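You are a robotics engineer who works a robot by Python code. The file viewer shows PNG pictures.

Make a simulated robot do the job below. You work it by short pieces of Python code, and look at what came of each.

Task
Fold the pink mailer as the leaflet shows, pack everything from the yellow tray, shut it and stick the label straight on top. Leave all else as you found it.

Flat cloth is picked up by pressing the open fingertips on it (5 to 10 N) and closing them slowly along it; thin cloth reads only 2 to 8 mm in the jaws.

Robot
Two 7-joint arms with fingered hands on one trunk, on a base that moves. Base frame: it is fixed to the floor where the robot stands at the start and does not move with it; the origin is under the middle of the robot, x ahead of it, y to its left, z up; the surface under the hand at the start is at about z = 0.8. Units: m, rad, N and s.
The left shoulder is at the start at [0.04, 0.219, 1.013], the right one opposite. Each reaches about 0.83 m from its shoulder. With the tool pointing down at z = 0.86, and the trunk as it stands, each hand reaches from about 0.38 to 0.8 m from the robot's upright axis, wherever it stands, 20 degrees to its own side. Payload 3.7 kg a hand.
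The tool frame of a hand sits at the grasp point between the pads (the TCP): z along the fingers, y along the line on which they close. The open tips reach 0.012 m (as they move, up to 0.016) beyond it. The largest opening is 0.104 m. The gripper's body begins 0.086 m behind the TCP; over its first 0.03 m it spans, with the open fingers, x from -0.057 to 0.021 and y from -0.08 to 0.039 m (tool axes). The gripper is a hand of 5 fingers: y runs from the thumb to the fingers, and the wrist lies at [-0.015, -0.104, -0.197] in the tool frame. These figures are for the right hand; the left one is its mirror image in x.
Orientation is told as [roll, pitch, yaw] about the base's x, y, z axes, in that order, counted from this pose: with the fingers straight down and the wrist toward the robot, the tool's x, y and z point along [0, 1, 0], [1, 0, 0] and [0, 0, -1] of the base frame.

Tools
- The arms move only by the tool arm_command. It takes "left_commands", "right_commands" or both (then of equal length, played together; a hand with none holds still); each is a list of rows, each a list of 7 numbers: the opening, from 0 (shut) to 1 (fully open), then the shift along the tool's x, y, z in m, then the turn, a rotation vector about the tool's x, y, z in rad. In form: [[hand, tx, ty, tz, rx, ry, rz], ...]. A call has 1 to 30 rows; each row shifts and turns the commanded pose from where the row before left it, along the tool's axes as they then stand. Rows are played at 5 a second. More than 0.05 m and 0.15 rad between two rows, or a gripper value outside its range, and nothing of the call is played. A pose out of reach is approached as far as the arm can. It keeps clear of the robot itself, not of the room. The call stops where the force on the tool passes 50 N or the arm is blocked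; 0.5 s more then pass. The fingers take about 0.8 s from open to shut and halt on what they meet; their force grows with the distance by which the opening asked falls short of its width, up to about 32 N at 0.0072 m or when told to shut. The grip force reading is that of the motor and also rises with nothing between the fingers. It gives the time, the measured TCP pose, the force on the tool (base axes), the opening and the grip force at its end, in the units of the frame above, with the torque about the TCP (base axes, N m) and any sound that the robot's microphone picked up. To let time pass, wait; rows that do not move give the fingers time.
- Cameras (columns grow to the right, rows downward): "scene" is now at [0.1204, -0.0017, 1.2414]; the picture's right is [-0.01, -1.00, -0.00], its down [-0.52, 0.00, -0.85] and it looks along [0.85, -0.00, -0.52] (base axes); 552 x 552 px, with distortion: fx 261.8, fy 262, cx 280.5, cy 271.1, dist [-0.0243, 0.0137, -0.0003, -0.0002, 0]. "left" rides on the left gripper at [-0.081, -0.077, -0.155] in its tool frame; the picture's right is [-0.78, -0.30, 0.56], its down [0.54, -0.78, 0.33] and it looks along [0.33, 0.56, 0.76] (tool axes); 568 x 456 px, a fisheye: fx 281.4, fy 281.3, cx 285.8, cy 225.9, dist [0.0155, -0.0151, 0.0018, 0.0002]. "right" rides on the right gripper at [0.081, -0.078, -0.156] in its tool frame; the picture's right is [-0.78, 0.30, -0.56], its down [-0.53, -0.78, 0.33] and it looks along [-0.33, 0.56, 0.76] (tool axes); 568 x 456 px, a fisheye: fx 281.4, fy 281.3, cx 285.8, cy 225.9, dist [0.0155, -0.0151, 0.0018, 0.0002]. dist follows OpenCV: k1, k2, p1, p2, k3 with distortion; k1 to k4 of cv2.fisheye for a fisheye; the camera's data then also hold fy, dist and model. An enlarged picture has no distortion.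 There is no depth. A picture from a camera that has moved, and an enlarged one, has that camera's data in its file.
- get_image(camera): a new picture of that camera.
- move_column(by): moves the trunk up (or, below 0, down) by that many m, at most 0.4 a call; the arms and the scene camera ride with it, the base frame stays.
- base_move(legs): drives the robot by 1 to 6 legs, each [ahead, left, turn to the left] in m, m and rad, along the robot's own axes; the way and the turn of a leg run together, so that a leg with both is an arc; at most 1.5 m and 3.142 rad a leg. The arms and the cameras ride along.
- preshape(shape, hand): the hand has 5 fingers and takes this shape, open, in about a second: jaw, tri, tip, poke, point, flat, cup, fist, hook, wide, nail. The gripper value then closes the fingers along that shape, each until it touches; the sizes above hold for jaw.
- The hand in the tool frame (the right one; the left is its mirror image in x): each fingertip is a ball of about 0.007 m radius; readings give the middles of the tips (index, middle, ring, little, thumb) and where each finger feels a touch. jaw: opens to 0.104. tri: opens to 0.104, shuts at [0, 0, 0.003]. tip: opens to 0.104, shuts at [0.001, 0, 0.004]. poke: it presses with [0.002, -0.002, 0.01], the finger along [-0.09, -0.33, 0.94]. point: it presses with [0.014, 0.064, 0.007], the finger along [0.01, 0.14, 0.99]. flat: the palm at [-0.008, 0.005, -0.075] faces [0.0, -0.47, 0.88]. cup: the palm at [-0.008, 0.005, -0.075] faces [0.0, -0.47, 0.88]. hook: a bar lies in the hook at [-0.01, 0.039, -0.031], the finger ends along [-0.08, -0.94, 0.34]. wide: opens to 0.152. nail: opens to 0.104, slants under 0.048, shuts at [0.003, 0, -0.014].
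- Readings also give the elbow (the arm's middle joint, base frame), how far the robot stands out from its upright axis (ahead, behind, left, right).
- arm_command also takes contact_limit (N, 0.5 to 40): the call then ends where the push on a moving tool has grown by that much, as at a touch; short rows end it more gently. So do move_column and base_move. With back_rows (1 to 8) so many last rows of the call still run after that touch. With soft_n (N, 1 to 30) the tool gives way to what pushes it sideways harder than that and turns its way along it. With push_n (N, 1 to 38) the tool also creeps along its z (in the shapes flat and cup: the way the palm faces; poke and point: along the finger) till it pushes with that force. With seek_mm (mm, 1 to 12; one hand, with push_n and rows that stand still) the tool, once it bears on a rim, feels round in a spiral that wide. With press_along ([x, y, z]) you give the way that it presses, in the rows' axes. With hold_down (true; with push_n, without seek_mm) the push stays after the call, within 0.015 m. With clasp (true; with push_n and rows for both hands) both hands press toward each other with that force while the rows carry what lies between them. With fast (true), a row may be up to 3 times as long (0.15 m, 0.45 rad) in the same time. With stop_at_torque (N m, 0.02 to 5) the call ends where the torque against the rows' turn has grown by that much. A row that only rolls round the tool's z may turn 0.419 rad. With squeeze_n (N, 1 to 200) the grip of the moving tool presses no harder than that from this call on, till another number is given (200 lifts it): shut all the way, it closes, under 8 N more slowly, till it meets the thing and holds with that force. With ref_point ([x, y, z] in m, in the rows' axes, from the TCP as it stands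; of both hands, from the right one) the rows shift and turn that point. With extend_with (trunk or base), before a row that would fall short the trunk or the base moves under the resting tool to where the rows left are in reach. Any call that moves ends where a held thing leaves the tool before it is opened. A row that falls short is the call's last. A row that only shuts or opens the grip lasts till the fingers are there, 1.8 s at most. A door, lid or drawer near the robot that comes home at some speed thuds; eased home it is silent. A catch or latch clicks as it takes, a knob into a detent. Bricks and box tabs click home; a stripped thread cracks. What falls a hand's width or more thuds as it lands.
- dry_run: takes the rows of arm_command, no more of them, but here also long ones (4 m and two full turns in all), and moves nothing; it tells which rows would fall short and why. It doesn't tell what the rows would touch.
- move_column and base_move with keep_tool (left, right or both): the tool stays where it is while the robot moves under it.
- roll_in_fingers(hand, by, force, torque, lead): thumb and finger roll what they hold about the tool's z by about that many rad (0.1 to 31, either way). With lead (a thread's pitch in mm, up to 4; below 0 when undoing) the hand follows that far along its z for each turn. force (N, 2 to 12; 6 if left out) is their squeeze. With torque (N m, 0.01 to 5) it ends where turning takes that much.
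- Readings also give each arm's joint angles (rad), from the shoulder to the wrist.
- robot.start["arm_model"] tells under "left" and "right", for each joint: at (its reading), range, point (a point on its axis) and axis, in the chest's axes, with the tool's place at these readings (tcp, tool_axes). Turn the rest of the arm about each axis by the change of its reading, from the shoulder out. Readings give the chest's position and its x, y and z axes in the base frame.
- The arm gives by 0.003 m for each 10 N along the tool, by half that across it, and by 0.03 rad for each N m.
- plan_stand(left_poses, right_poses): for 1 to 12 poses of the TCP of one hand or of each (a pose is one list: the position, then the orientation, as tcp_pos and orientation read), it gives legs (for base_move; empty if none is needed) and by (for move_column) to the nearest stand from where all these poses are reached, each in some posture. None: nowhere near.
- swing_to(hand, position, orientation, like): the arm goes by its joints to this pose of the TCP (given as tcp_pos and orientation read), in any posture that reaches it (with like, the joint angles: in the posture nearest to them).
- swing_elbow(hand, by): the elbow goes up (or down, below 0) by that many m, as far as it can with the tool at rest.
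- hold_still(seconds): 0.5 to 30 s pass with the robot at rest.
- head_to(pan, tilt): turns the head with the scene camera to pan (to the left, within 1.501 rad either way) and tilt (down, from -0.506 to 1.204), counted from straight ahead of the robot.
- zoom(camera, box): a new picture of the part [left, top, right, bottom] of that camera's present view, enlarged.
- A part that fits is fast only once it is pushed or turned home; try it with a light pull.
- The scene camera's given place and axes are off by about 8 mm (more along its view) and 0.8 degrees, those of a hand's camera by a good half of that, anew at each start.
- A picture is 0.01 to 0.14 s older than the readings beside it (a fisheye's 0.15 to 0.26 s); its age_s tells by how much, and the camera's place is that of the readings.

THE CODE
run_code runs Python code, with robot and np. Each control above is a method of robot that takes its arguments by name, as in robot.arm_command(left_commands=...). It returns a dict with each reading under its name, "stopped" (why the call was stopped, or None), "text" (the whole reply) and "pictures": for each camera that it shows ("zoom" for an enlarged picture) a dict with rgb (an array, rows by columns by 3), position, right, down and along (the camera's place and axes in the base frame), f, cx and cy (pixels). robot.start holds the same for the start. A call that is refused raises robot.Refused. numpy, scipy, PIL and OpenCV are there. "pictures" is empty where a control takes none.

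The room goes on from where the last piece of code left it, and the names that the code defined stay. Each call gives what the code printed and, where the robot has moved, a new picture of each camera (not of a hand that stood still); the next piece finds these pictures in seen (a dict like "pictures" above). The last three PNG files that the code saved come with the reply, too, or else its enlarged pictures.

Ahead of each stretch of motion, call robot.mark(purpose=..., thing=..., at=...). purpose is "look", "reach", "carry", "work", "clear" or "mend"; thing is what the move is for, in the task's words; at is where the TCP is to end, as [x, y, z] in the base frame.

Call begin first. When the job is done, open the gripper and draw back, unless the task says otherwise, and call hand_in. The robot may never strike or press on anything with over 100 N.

Request:
begin()

```text
The code runs in /workdir/runs/start0.
t: 0.0
left_tcp_pos: [0.5822, 0.1756, 0.9696]
left_orientation: [-0.001, 0.002, 0.0]
left_force: [0.3, 0.3, 0.6]
left_torque: [-0.01, 0.01, -0.02]
left_grip_width: 0.1036
left_finger_force: 0.1
left_shape: jaw
left_fingertips: [[-0.0061, 0.0577, 0.0044], [0.0106, 0.0586, 0.0038], [0.0279, 0.0602, 0.0], [0.0433, 0.0572, -0.0193], [0.0, -0.0591, 0.002]]
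left_joint angles: [1.309, 0.393, -0.574, 1.557, 0.675, -1.92, 0.557]
left_elbow: [0.3285, 0.3322, 0.9544]
right_tcp_pos: [0.4377, -0.34, 0.9934]
right_orientation: [0.002, 0.002, 0.002]
right_force: [0.1, -0.1, -1.0]
right_torque: [-0.01, -0.01, 0.02]
right_grip_width: 0.1036
right_finger_force: 0.1
right_shape: jaw
right_fingertips: [[0.006, 0.058, 0.0031], [-0.0112, 0.0588, 0.0039], [-0.0283, 0.0588, -0.0004], [-0.043, 0.057, -0.019], [-0.0003, -0.0583, 0.0023]]
right_joint angles: [-0.087, 2.094, 0.374, 1.976, 1.791, -1.044, 0.628]
right_elbow: [0.0716, -0.4904, 1.1761]
trunk travel left (down, up): [-0.25, 0.221]
robot x, y, heading: [-0.0005, -0.0, 0.001]
stands out: [0.657, 0.419, 0.405, 0.57]
chest position: [0.0013, -0.0006, 1.0118]
chest axes: [[1.0, 0.0, -0.0013], [0.0, 1.0, 0.0009], [0.0013, -0.0009, 1.0]]
head pan, tilt: [-0.005, 0.548]
at 0 s; pictures: scene, right, left
```

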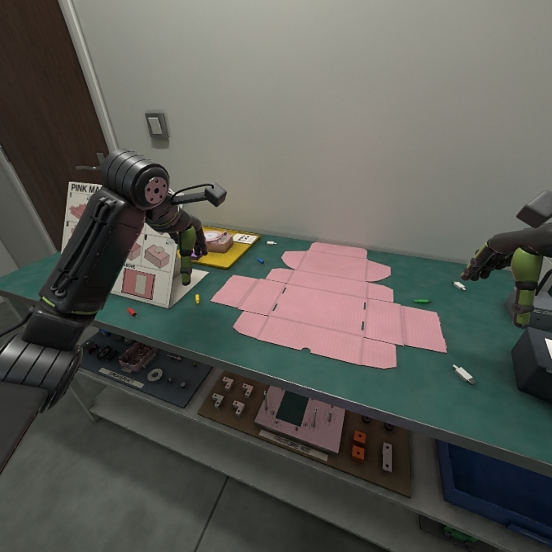

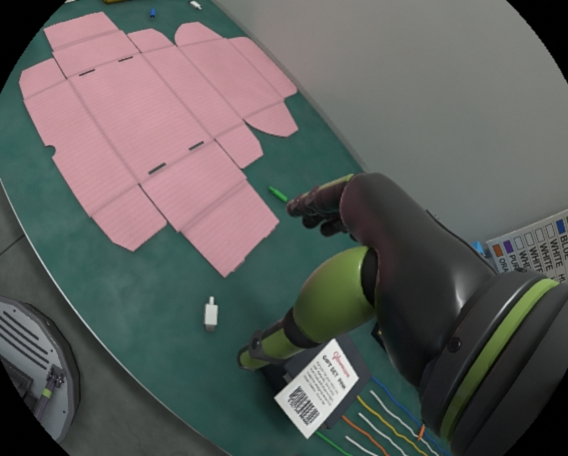

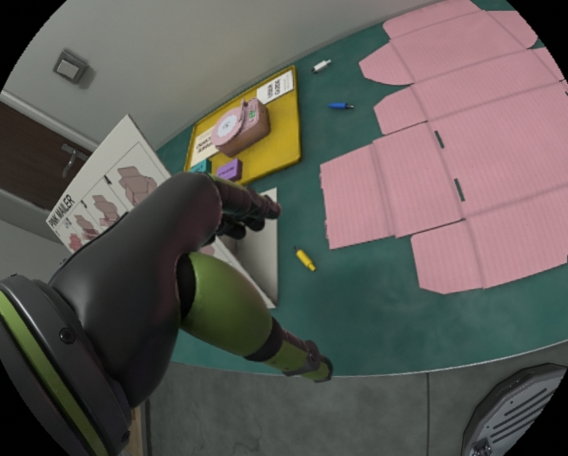

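```python
import os
from PIL import Image
print(os.getcwd())
print({k:(v if k!='pictures' else None) for k,v in robot.start.items() if k not in ('text',)})
for c,p in robot.start['pictures'].items():
    print(c,{k:v for k,v in p.items() if k!='rgb'})
z=robot.zoom(camera='scene',box=[50,170,210,330])
Image.fromarray(z['pictures']['zoom']['rgb']).save('z1.png')
print(z['pictures']['zoom']['rgb'].shape, z['text'])
z=robot.zoom(camera='left',box=[30,90,210,270])
Image.fromarray(z['pictures']['zoom']['rgb']).save('z2.png')
z=robot.zoom(camera='left',box=[170,50,330,210])
Image.fromarray(z['pictures']['zoom']['rgb']).save('z3.png')
```

```text
/workdir/runs/start0
{'stopped': None, 't': 0.0, 'left_tcp_pos': [0.5822, 0.1756, 0.9696], 'left_orientation': [-0.001, 0.002, 0.0], 'left_force': [0.3, 0.3, 0.6], 'left_torque': [-0.01, 0.01, -0.02], 'left_grip_width': 0.1036, 'left_finger_force': 0.1, 'left_shape': 'jaw', 'left_fingertips': [[-0.0061, 0.0577, 0.0044], [0.0106, 0.0586, 0.0038], [0.0279, 0.0602, 0.0], [0.0433, 0.0572, -0.0193], [0.0, -0.0591, 0.002]], 'left_joint angles': [1.309, 0.393, -0.574, 1.557, 0.675, -1.92, 0.557], 'left_elbow': [0.3285, 0.3322, 0.9544], 'right_tcp_pos': [0.4377, -0.34, 0.9934], 'right_orientation': [0.002, 0.002, 0.002], 'right_force': [0.1, -0.1, -1.0], 'right_torque': [-0.01, -0.01, 0.02], 'right_grip_width': 0.1036, 'right_finger_force': 0.1, 'right_shape': 'jaw', 'right_fingertips': [[0.006, 0.058, 0.0031], [-0.0112, 0.0588, 0.0039], [-0.0283, 0.0588, -0.0004], [-0.043, 0.057, -0.019], [-0.0003, -0.0583, 0.0023]], 'right_joint angles': [-0.087, 2.094, 0.374, 1.976, 1.791, -1.044, 0.628], 'right_elbow': [0.0716, -0.4904, 1.1761], 'trunk travel left (down, up)': [-0.25, 0.221], 'robot x, y, heading': [-0.0005, -0.0, 0.001], 'stands out': [0.657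, 0.419, 0.405, 0.57], 'chest position': [0.0013, -0.0006, 1.0118], 'chest axes': [[1.0, 0.0, -0.0013], [0.0, 1.0, 0.0009], [0.0013, -0.0009, 1.0]], 'head pan, tilt': [-0.005, 0.548], 'pictures': None, 'arm_model': {'left': {'at': [1.30865, 0.392, -0.57369, 1.55614, 0.67474, -1.92056, 0.55641], 'range': [[-1.15192, 2.96706], [-0.40143, 2.56563], [-2.56563, 2.56563], [0.03491, 2.51327], [-2.86234, 2.86234], [-2.00713, 2.00713], [-3.00197, 3.00197]], 'point': [[0.0387, 0.1516, 0.0005], [0.0387, 0.2201, 0.0004], [0.1236, 0.2564, -0.0223], [0.3302, 0.3312, -0.0601], [0.3883, 0.2926, 0.0056], [0.4739, 0.1939, 0.1559], [0.507, 0.1939, 0.112]], 'axis': [[0.0, -1.0, 0.0009], [0.258, 0.0009, 0.9662], [-0.8929, -0.3818, 0.2388], [0.17, -0.7767, -0.6065], [-0.43, 0.4953, -0.7548], [-0.4212, -0.8496, -0.3175], [-0.6029, 0.0008, 0.7978]], 'slides': [False, False, False, False, False, False, False], 'tcp': [0.5786, 0.1787, -0.0412], 'tool_axes': [[-0.0001, 1.0, -0.0011], [1.0, 0.0001, 0.0013], [0.0013, -0.0011, -1.0]]}, 'right': {'at': [-0.08709, 2.09387, 0.37315, 1.97641, 1.79106, -1.04301, 0.62884], 'range': [[-1.15192, 2.96706], [-0.40143, 2.56563], [-2.56563, 2.56563], [0.03491, 2.51327], [-2.86234, 2.86234], [-2.00713, 2.00713], [-3.00197, 3.00197]], 'point': [[0.0387, -0.1497, 0.0008], [0.0387, -0.2182, 0.0008], [0.0428, -0.3006, 0.0483], [0.0713, -0.4892, 0.1637], [0.1603, -0.456, 0.1764], [0.3316, -0.3546, 0.1802], [0.3648, -0.3546, 0.1363]], 'axis': [[0.0, -1.0, 0.0009], [-0.9963, 0.0001, 0.0856], [0.0428, -0.8658, 0.4985], [-0.294, 0.4659, 0.8345], [0.8605, 0.5091, 0.0189], [0.4703, -0.808, 0.355], [0.6027, 0.0003, -0.7979]], 'slides': [False, False, False, False, False, False, False], 'tcp': [0.4363, -0.3396, -0.0169], 'tool_axes': [[-0.0011, 1.0, -0.0005], [1.0, 0.0011, 0.0012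], [0.0012, -0.0005, -1.0]]}}}
scene {'position': array([ 0.1204, -0.0017,  1.2414]), 'right': array([-5.6e-03, -1.0e+00, -9.0e-04]), 'down': array([-0.5215,  0.0037, -0.8532]), 'along': array([ 0.8532, -0.0043, -0.5215]), 'f': 261.8, 'cx': 280.5, 'cy': 271.1, 'fy': 262.0, 'dist': array([-0.0243,  0.0137, -0.0003, -0.0002,  0.    ]), 'model': 'radial', 'age_s': 0.035}
right {'position': array([ 0.3615, -0.2607,  1.15  ]), 'right': array([ 0.297 , -0.7763,  0.5562]), 'down': array([-0.7765, -0.5353, -0.3325]), 'along': array([ 0.5558, -0.333 , -0.7617]), 'f': 281.4, 'cx': 285.8, 'cy': 225.9, 'fy': 281.3, 'dist': array([ 0.0155, -0.0151,  0.0018,  0.0002]), 'model': 'fisheye', 'age_s': 0.186}
left {'position': array([0.5032, 0.0959, 1.1239]), 'right': array([-0.2965, -0.7754, -0.5574]), 'down': array([-0.777 ,  0.5353, -0.3312]), 'along': array([ 0.5552,  0.335 , -0.7613]), 'f': 281.4, 'cx': 285.8, 'cy': 225.9, 'fy': 281.3, 'dist': array([ 0.0155, -0.0151,  0.0018,  0.0002]), 'model': 'fisheye', 'age_s': 0.22}
(552, 552, 3) 3.40 times; it has an f, cx and cy of its own
at 0 s; pictures: z1.png, z2.png, z3.png
```

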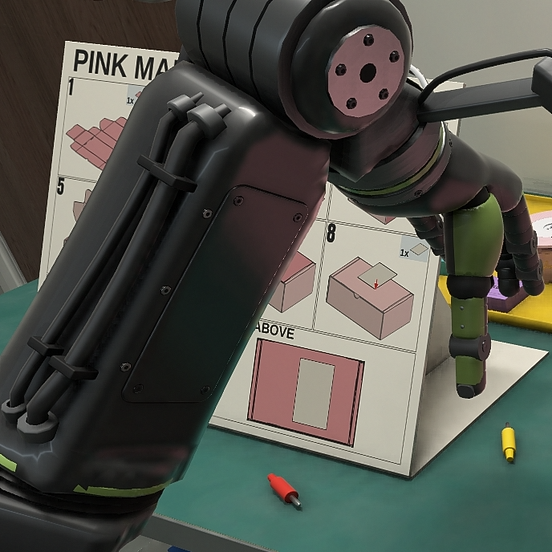

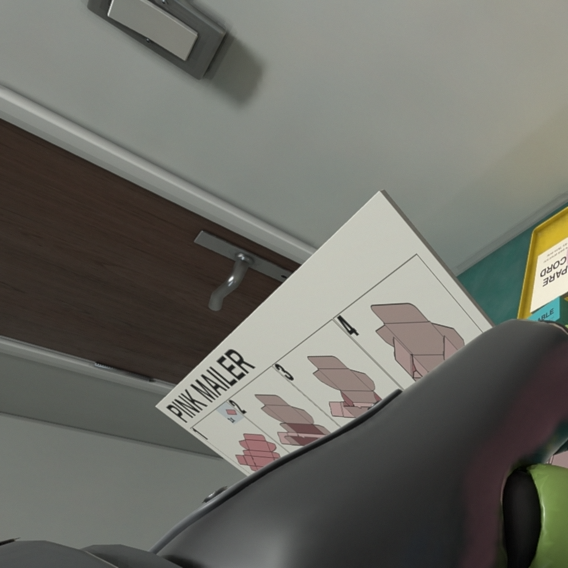

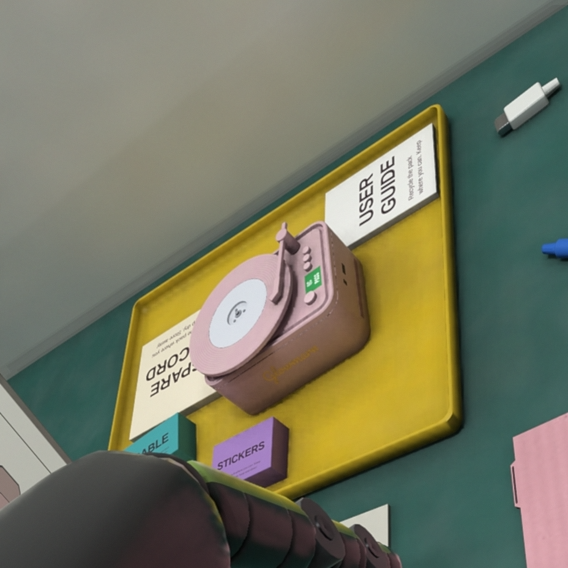

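```python
lib = r'''
import numpy as np, cv2
from PIL import Image, ImageDraw
from scipy.spatial.transform import Rotation as Rot
def camR(p): return np.array([p['right'],p['down'],p['along']],float).T
def ray(p,uv):
    uv=np.asarray(uv,float).reshape(-1,1,2)
    K=np.array([[p['f'],0,p['cx']],[0,p.get('fy',p['f']) or p['f'],p['cy']],[0,0,1.]])
    m=p.get('model',None)
    if m=='fisheye': n=cv2.fisheye.undistortPoints(uv,K,np.asarray(p['dist'],float))
    elif m=='radial': n=cv2.undistortPoints(uv,K,np.asarray(p['dist'],float))
    else: n=(uv-np.array([K[0,2],K[1,2]]))/np.array([K[0,0],K[1,1]])
    n=n.reshape(-1,2); d=np.c_[n,np.ones(len(n))]@camR(p).T
    return d/np.linalg.norm(d,axis=1,keepdims=True)
def onz(p,uv,z):
    d=ray(p,uv); o=np.asarray(p['position'],float)
    r=o+d*((z-o[2])/d[:,2])[:,None]
    return r[0] if np.ndim(uv)==1 else r
def proj(p,X):
    X0=np.asarray(X,float); X=X0.reshape(-1,3)
    c=(X-np.asarray(p['position']))@camR(p)
    K=np.array([[p['f'],0,p['cx']],[0,p.get('fy',p['f']) or p['f'],p['cy']],[0,0,1.]])
    m=p.get('model',None)
    if m=='fisheye':
        r=np.hypot(c[:,0],c[:,1]); th=np.arctan2(r,c[:,2]); k=p['dist']
        td=th*(1+k[0]*th**2+k[1]*th**4+k[2]*th**6+k[3]*th**8); s=td/np.maximum(r,1e-12)
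        uv=np.c_[c[:,0]*s*K[0,0]+K[0,2],c[:,1]*s*K[1,1]+K[1,2]]
    elif m=='radial':
        uv=cv2.projectPoints(c.reshape(-1,1,3),np.zeros(3),np.zeros(3),K,np.asarray(p['dist'],float))[0].reshape(-1,2)
    else: uv=np.c_[c[:,0]/c[:,2]*K[0,0]+K[0,2],c[:,1]/c[:,2]*K[1,1]+K[1,2]]
    return uv[0] if X0.ndim==1 else uv
def tri(obs):
    A=np.zeros((3,3));b=np.zeros(3);L=[]
    for p,uv in obs:
        d=ray(p,uv)[0];o=np.asarray(p['position'],float);M=np.eye(3)-np.outer(d,d);A+=M;b+=M@o;L.append((M,o))
    x=np.linalg.solve(A,b)
    return x,[float(np.linalg.norm(M@(x-o))) for M,o in L]
def ortho(p,x0,x1,y0,y1,z,res=0.001):
    # top view: up = +x, left = +y
    xs=np.arange(x1,x0,-res);ys=np.arange(y1,y0,-res)
    X,Y=np.meshgrid(xs,ys,indexing='ij')
    P=np.c_[X.ravel(),Y.ravel(),np.full(X.size,z)]
    uv=proj(p,P).astype(np.float32).reshape(X.shape+(2,))
    return cv2.remap(np.ascontiguousarray(p['rgb']),uv[...,0],uv[...,1],cv2.INTER_CUBIC)
def save(a,n,s=1):
    im=Image.fromarray(np.asarray(a))
    if s!=1: im=im.resize((int(im.width*s),int(im.height*s)),Image.LANCZOS)
    im.save(n)
R0=np.array([[0,1,0],[1,0,0],[0,0,-1.]]).T
def o2R(o): return Rot.from_euler('xyz',o).as_matrix()@R0
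def R2o(R): return Rot.from_matrix(R@R0.T).as_euler('xyz')
'''
open('lib.py','w').write(lib); exec(lib)
def Z(cam,box,name=None,s=1):
    p=robot.zoom(camera=cam,box=[int(b) for b in box])['pictures']['zoom']
    if name: save(p['rgb'],name,s)
    return p
S0=robot.start['pictures']
zs=Z('scene',[200,190,456,446],'z1.png',1.8)
print({k:v for k,v in zs.items() if k!='rgb'})
zr=Z('right',[10,0,310,300],'z2.png',1.8)
zl=Z('right',[240,300,400,456],'z3.png',1.5)
```

```text
{'position': array([ 0.1204, -0.0017,  1.2414]), 'right': array([-5.6e-03, -1.0e+00, -9.0e-04]), 'down': array([-0.5215,  0.0037, -0.8532]), 'along': array([ 0.8532, -0.0043, -0.5215]), 'f': 558.3, 'cx': 173.1, 'cy': 174.5, 'age_s': 0.035}
at 0 s; pictures: z1.png, z2.png, z3.png
```

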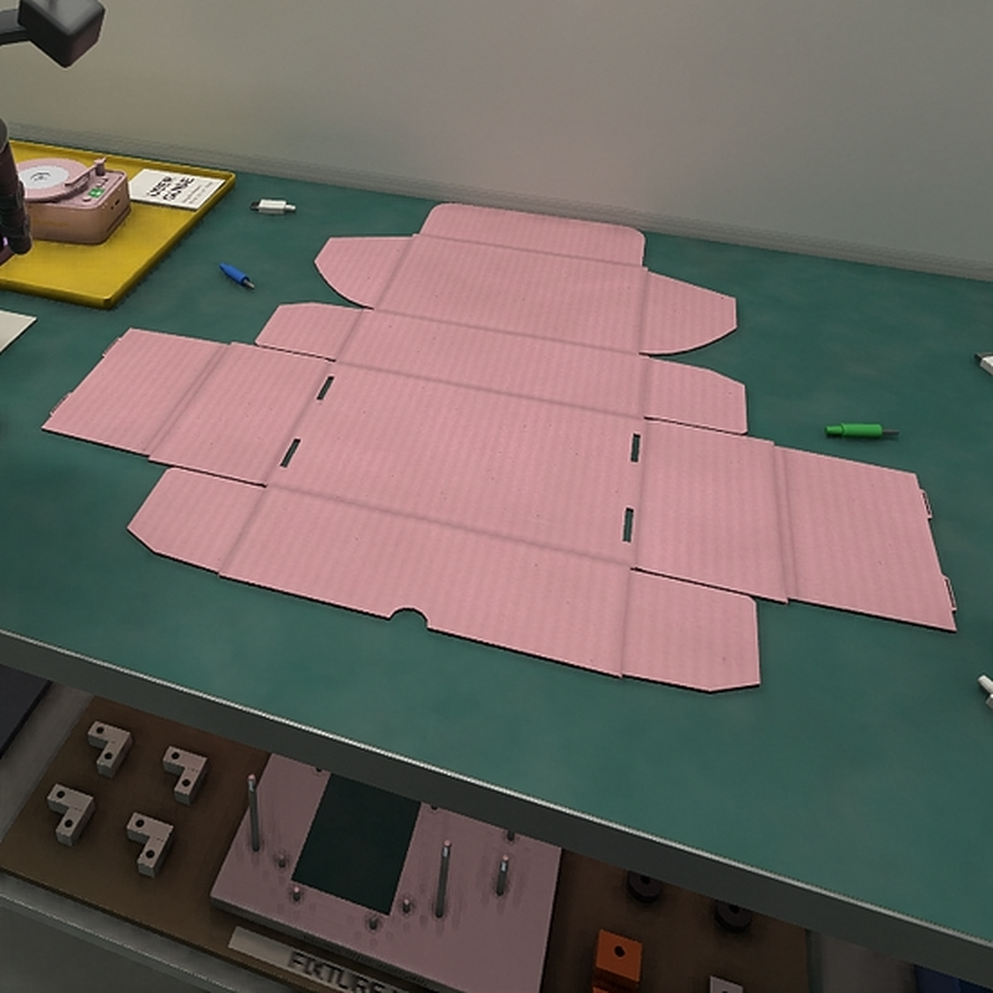

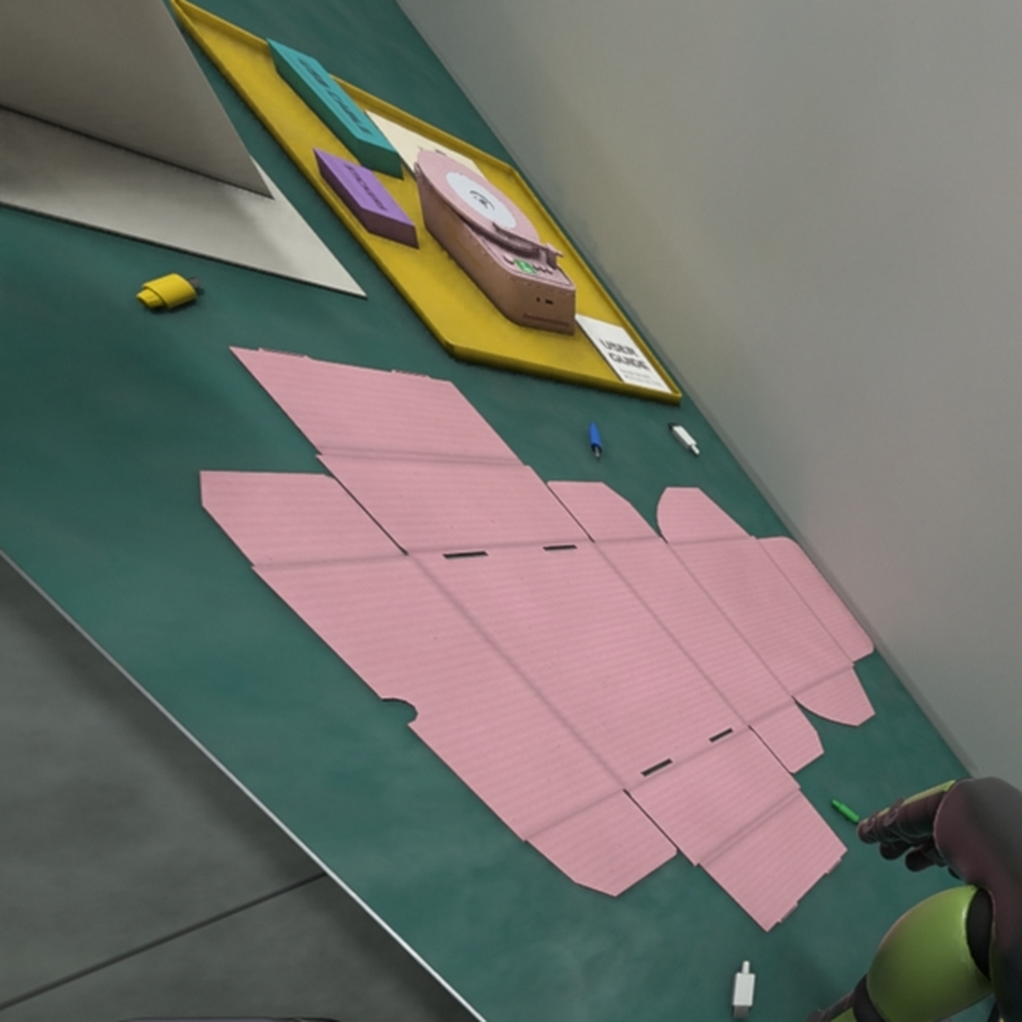

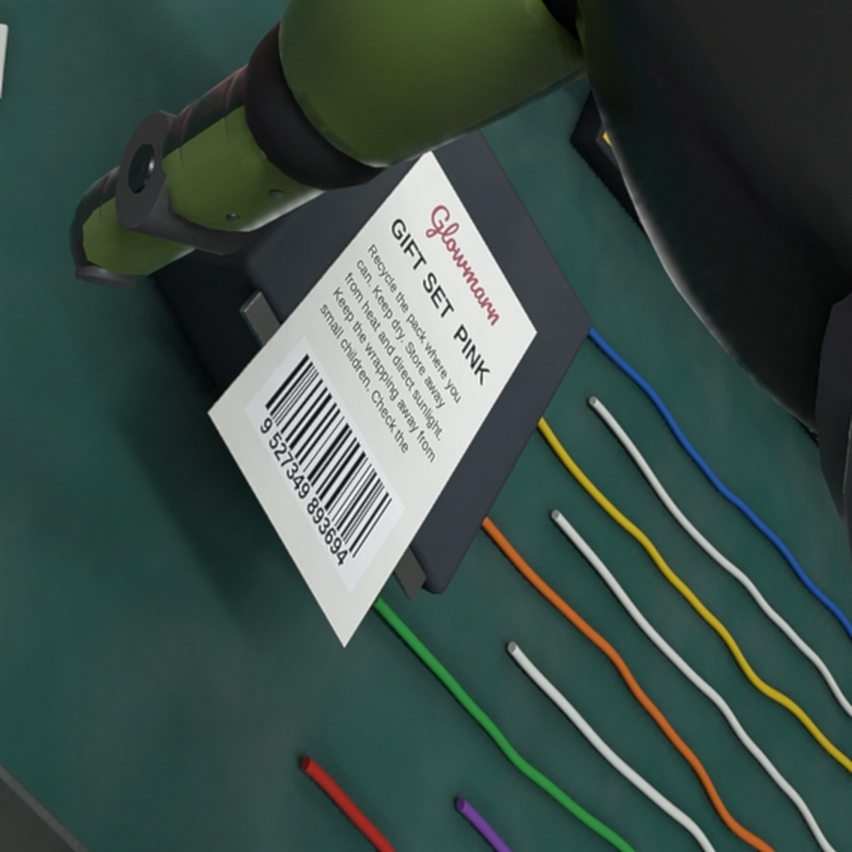

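```python
ims=[ortho(p,0.2,1.2,-0.7,0.7,0.8,0.0014) for p in (S0['scene'],S0['right'],S0['left'])]
for i,a in enumerate(ims): save(a,f'o{i}.png')
# triangulate some corners
print(tri([(zs,np.array([43,430])/1.8),(zr,np.array([231,349])/1.8)]))
print(tri([(zs,np.array([955,629])/1.8),(zr,np.array([768,930])/1.8),(S0['right'],(225.5,276.5))]))
print(tri([(zs,np.array([710,690])/1.8),(zr,np.array([615,895])/1.8)]))
print(tri([(zs,np.array([128,528])/1.8),(zr,np.array([202,506])/1.8),(S0['left'],(420,287))]))
print(tri([(zs,np.array([43,430])/1.8),(zr,np.array([231,349])/1.8),(S0['left'],(329,248))]))
```

```text
(array([0.66571368, 0.17886575, 0.81240672]), [0.0030264029420189967, 0.003026402942018929])
(array([ 0.48576456, -0.35120658,  0.81640572]), [0.005084681366556042, 0.0027119942234917907, 0.0023771477745878696])
(array([ 0.46806959, -0.22591681,  0.78252542]), [0.011428832816790352, 0.011428832816790451])
(array([0.5638742 , 0.10717565, 0.80370218]), [0.013268956850527413, 0.014239422585998883, 0.004685554017300856])
(array([0.66671644, 0.18339872, 0.81012797]), [0.00512137383386217, 0.003371758775219426, 0.005623964115680099])
at 0 s; pictures: o0.png, o1.png, o2.png
```

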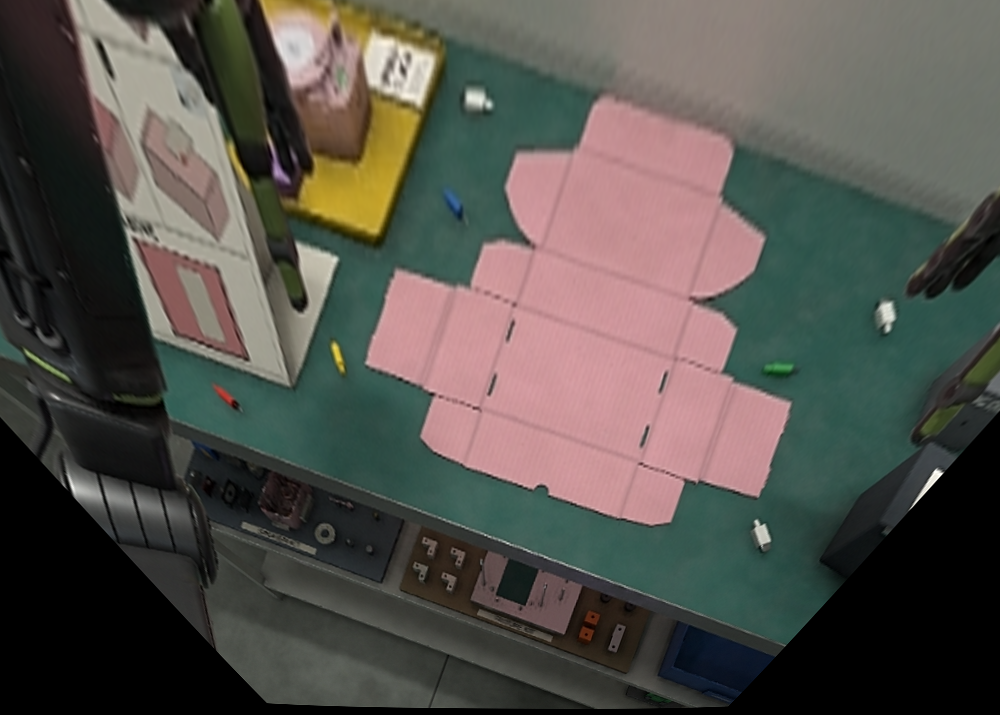

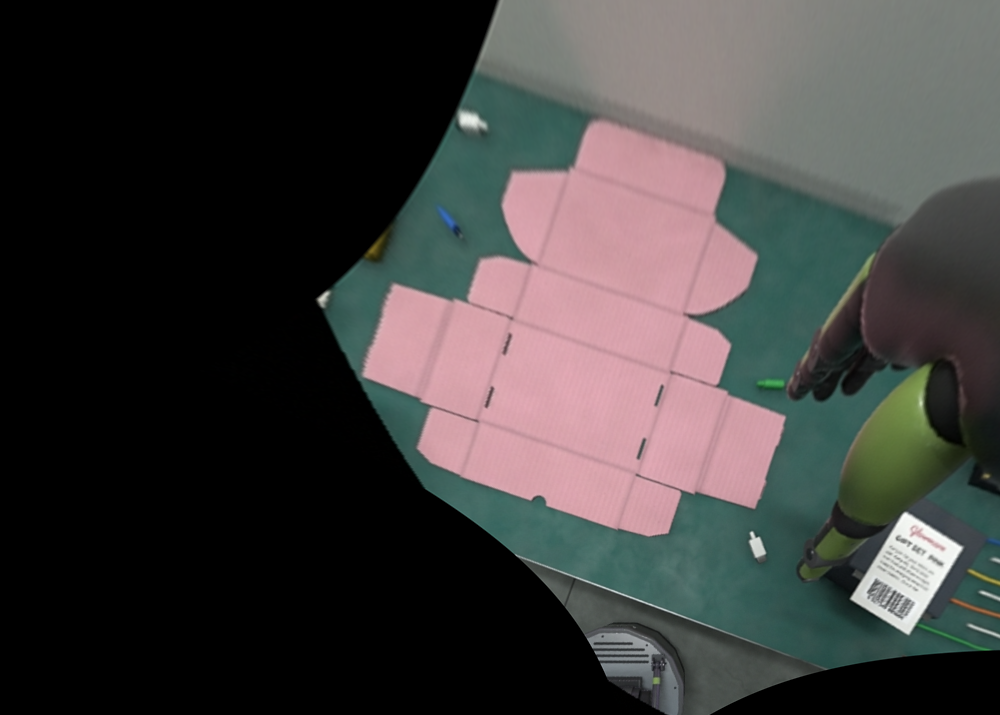

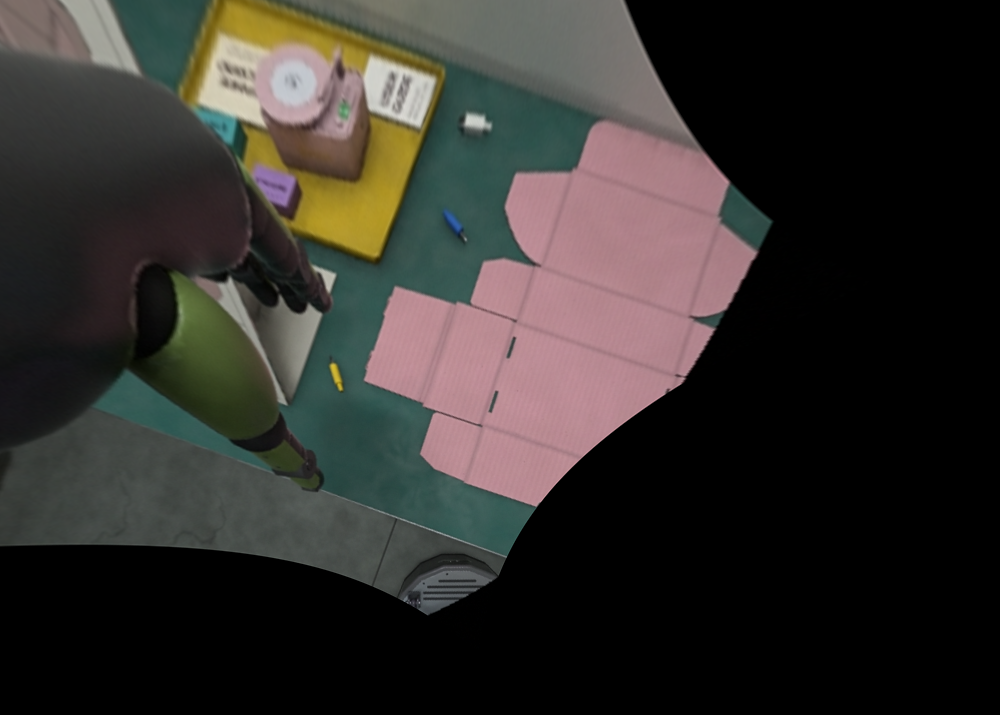

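```python
za=Z('scene',[205,262,305,362],'z1.png',1.8)
zb=Z('scene',[350,280,450,380],'z2.png',1.8)
zc=Z('scene',[275,225,400,350],'z3.png',1.8)
```

```text
at 0 s; pictures: z1.png, z2.png, z3.png
```

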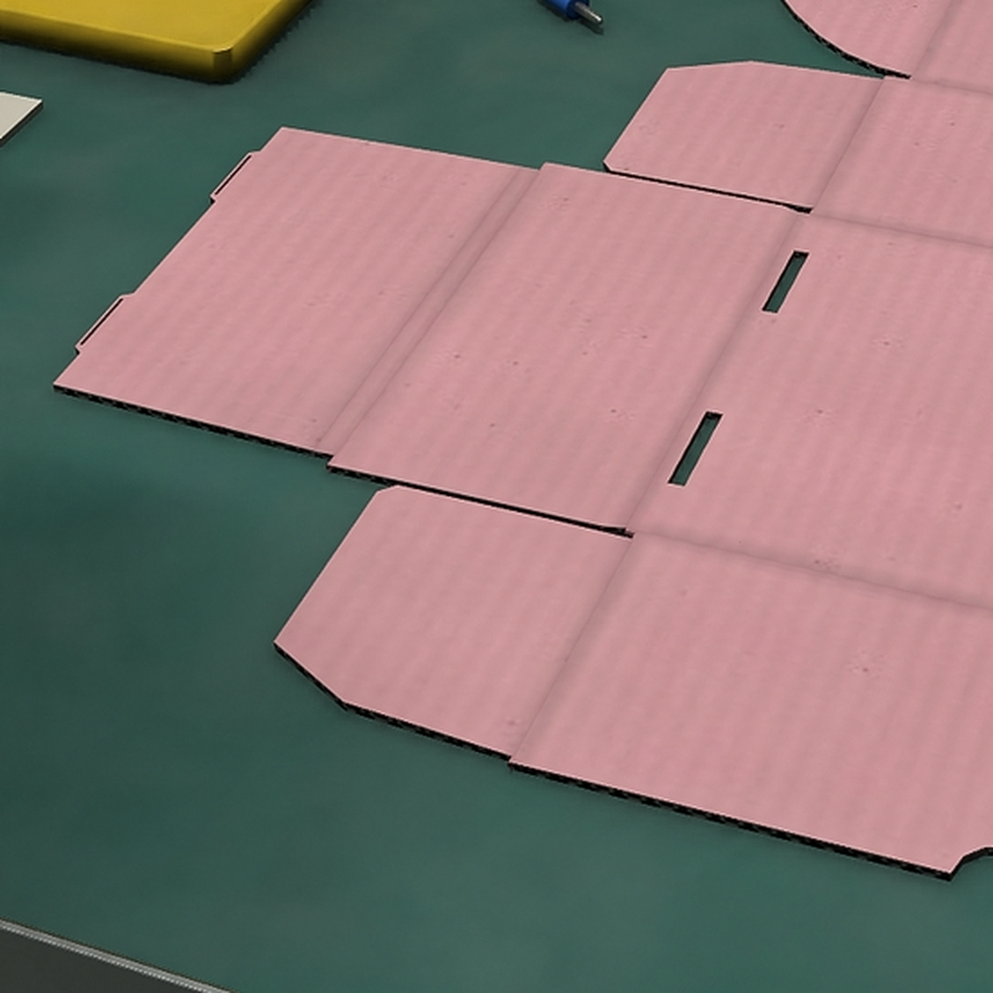

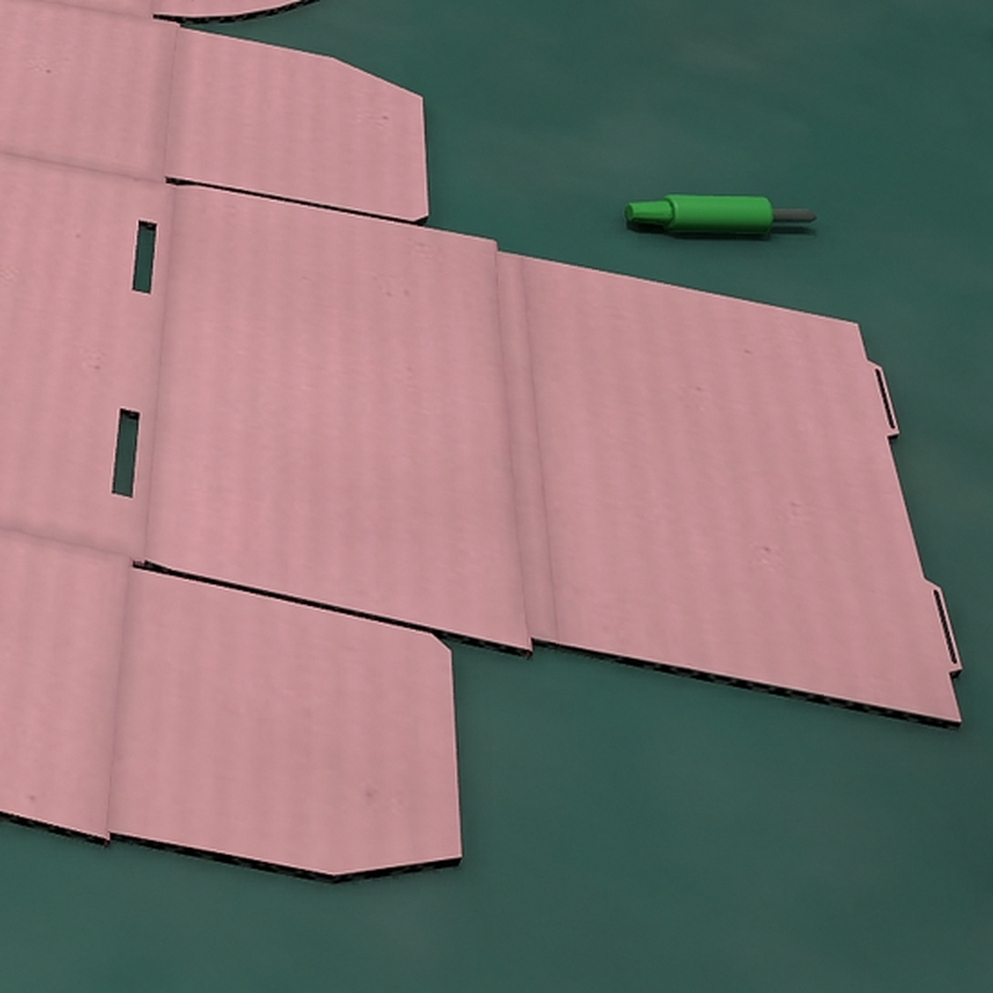

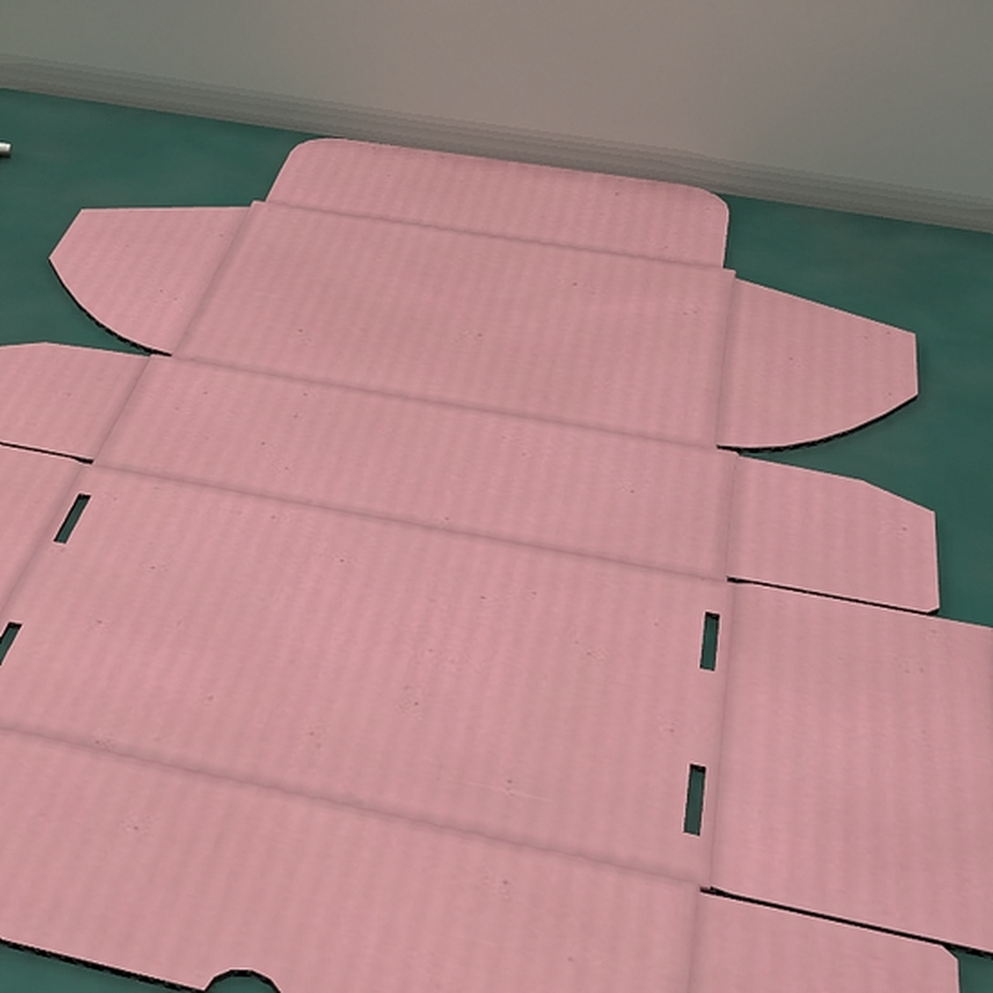

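```python
zd=Z('right',[150,150,290,290],'z1.png',1.8)
ze=Z('left',[305,125,485,305],'z2.png',1.8)
zf=Z('scene',[180,205,280,305],'z3.png',1.8)
```

```text
at 0 s; pictures: z1.png, z2.png, z3.png
```

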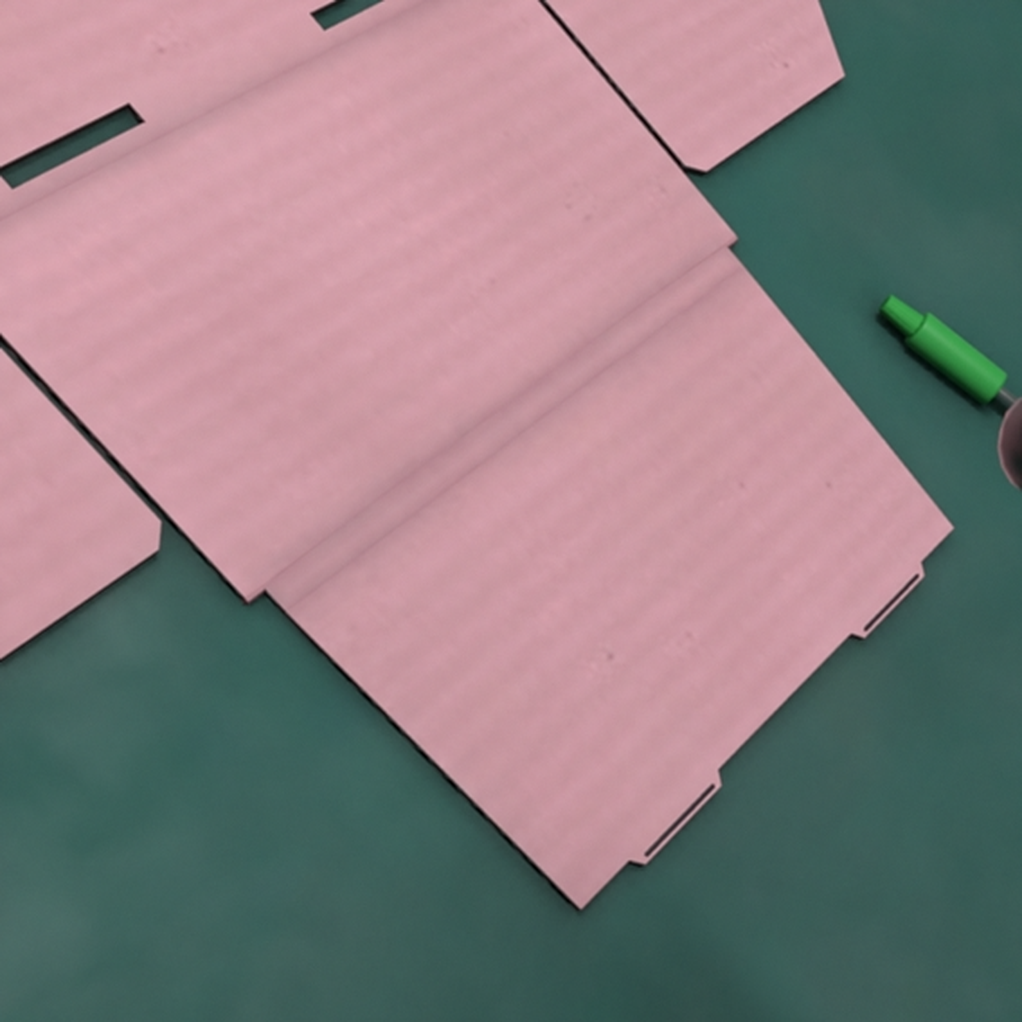

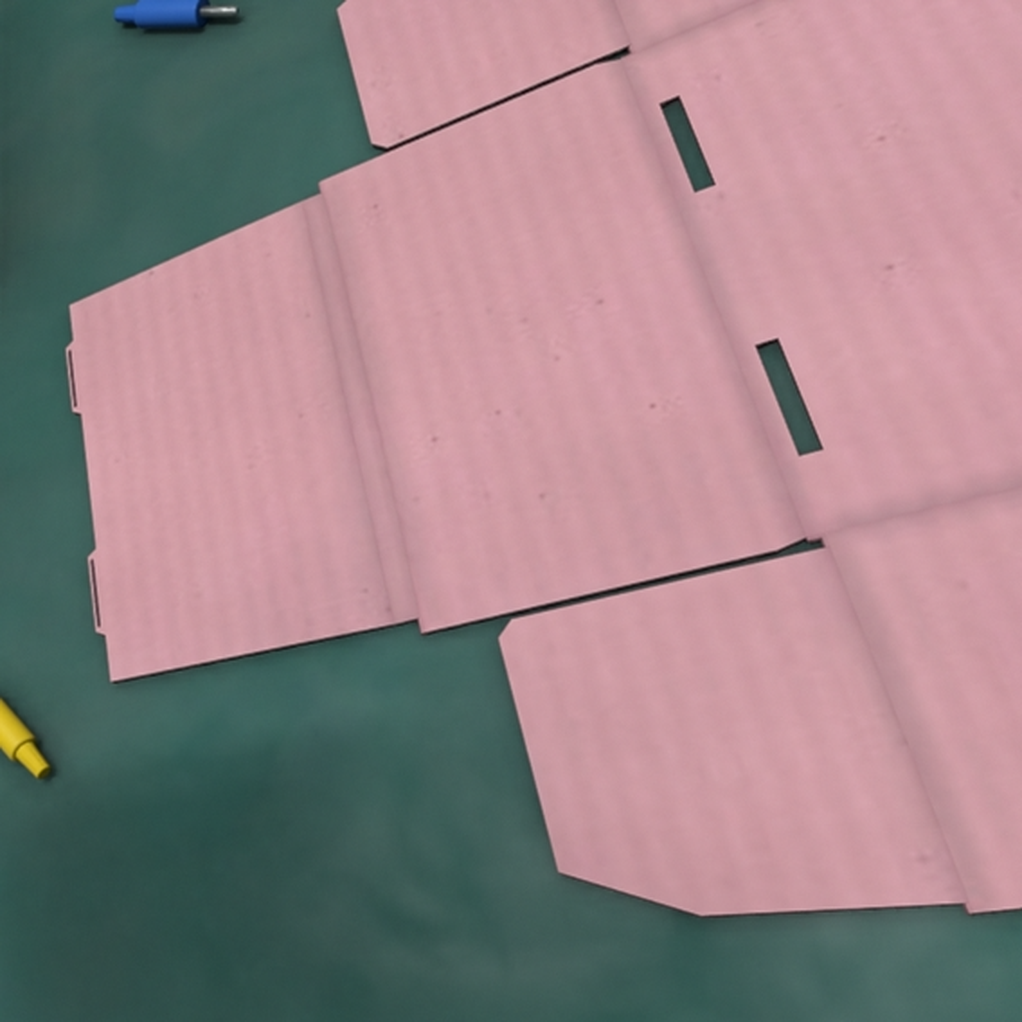

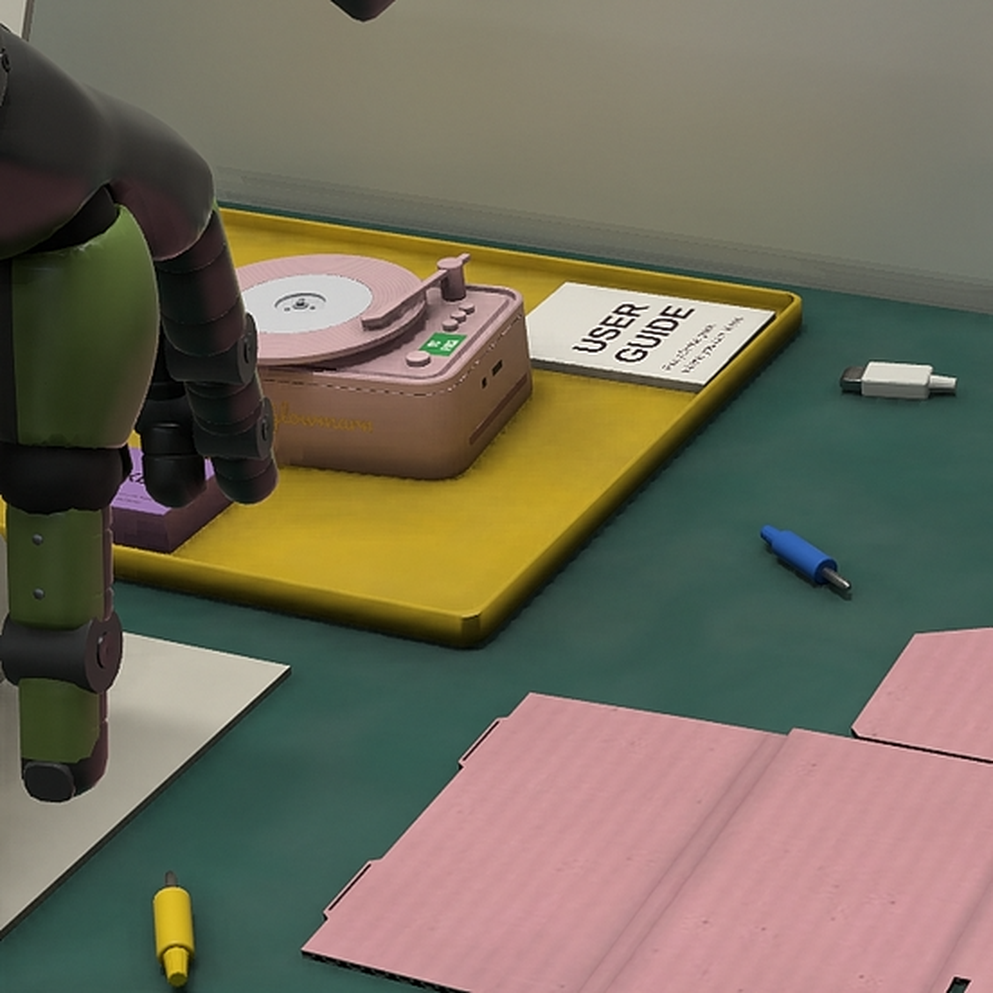

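```python
V={'scene':[za,zb,zc],'right':[zd],'left':[ze]}
V['scene'].append(Z('scene',[270,290,370,390]))
V['scene'].append(Z('scene',[260,225,360,325]))
V['scene'].append(Z('scene',[320,225,420,325]))
for b in ([10,0,130,120],[10,80,150,220],[70,140,210,280],[110,0,230,120],[200,20,320,140],[160,80,280,200],[90,50,230,190]):
    V['right'].append(Z('right',b))
for b in ([345,10,485,150],[420,0,560,140],[428,90,568,230],[420,170,560,310]):
    V['left'].append(Z('left',b))
import pickle; pickle.dump((S0,V),open('v0.pkl','wb'))
save(V['right'][1]['rgb'],'z1.png',1.7); save(V['right'][3]['rgb'],'z2.png',1.7); save(V['left'][2]['rgb'],'z3.png',1.7)
```

```text
at 0 s; pictures: z1.png, z2.png, z3.png
```

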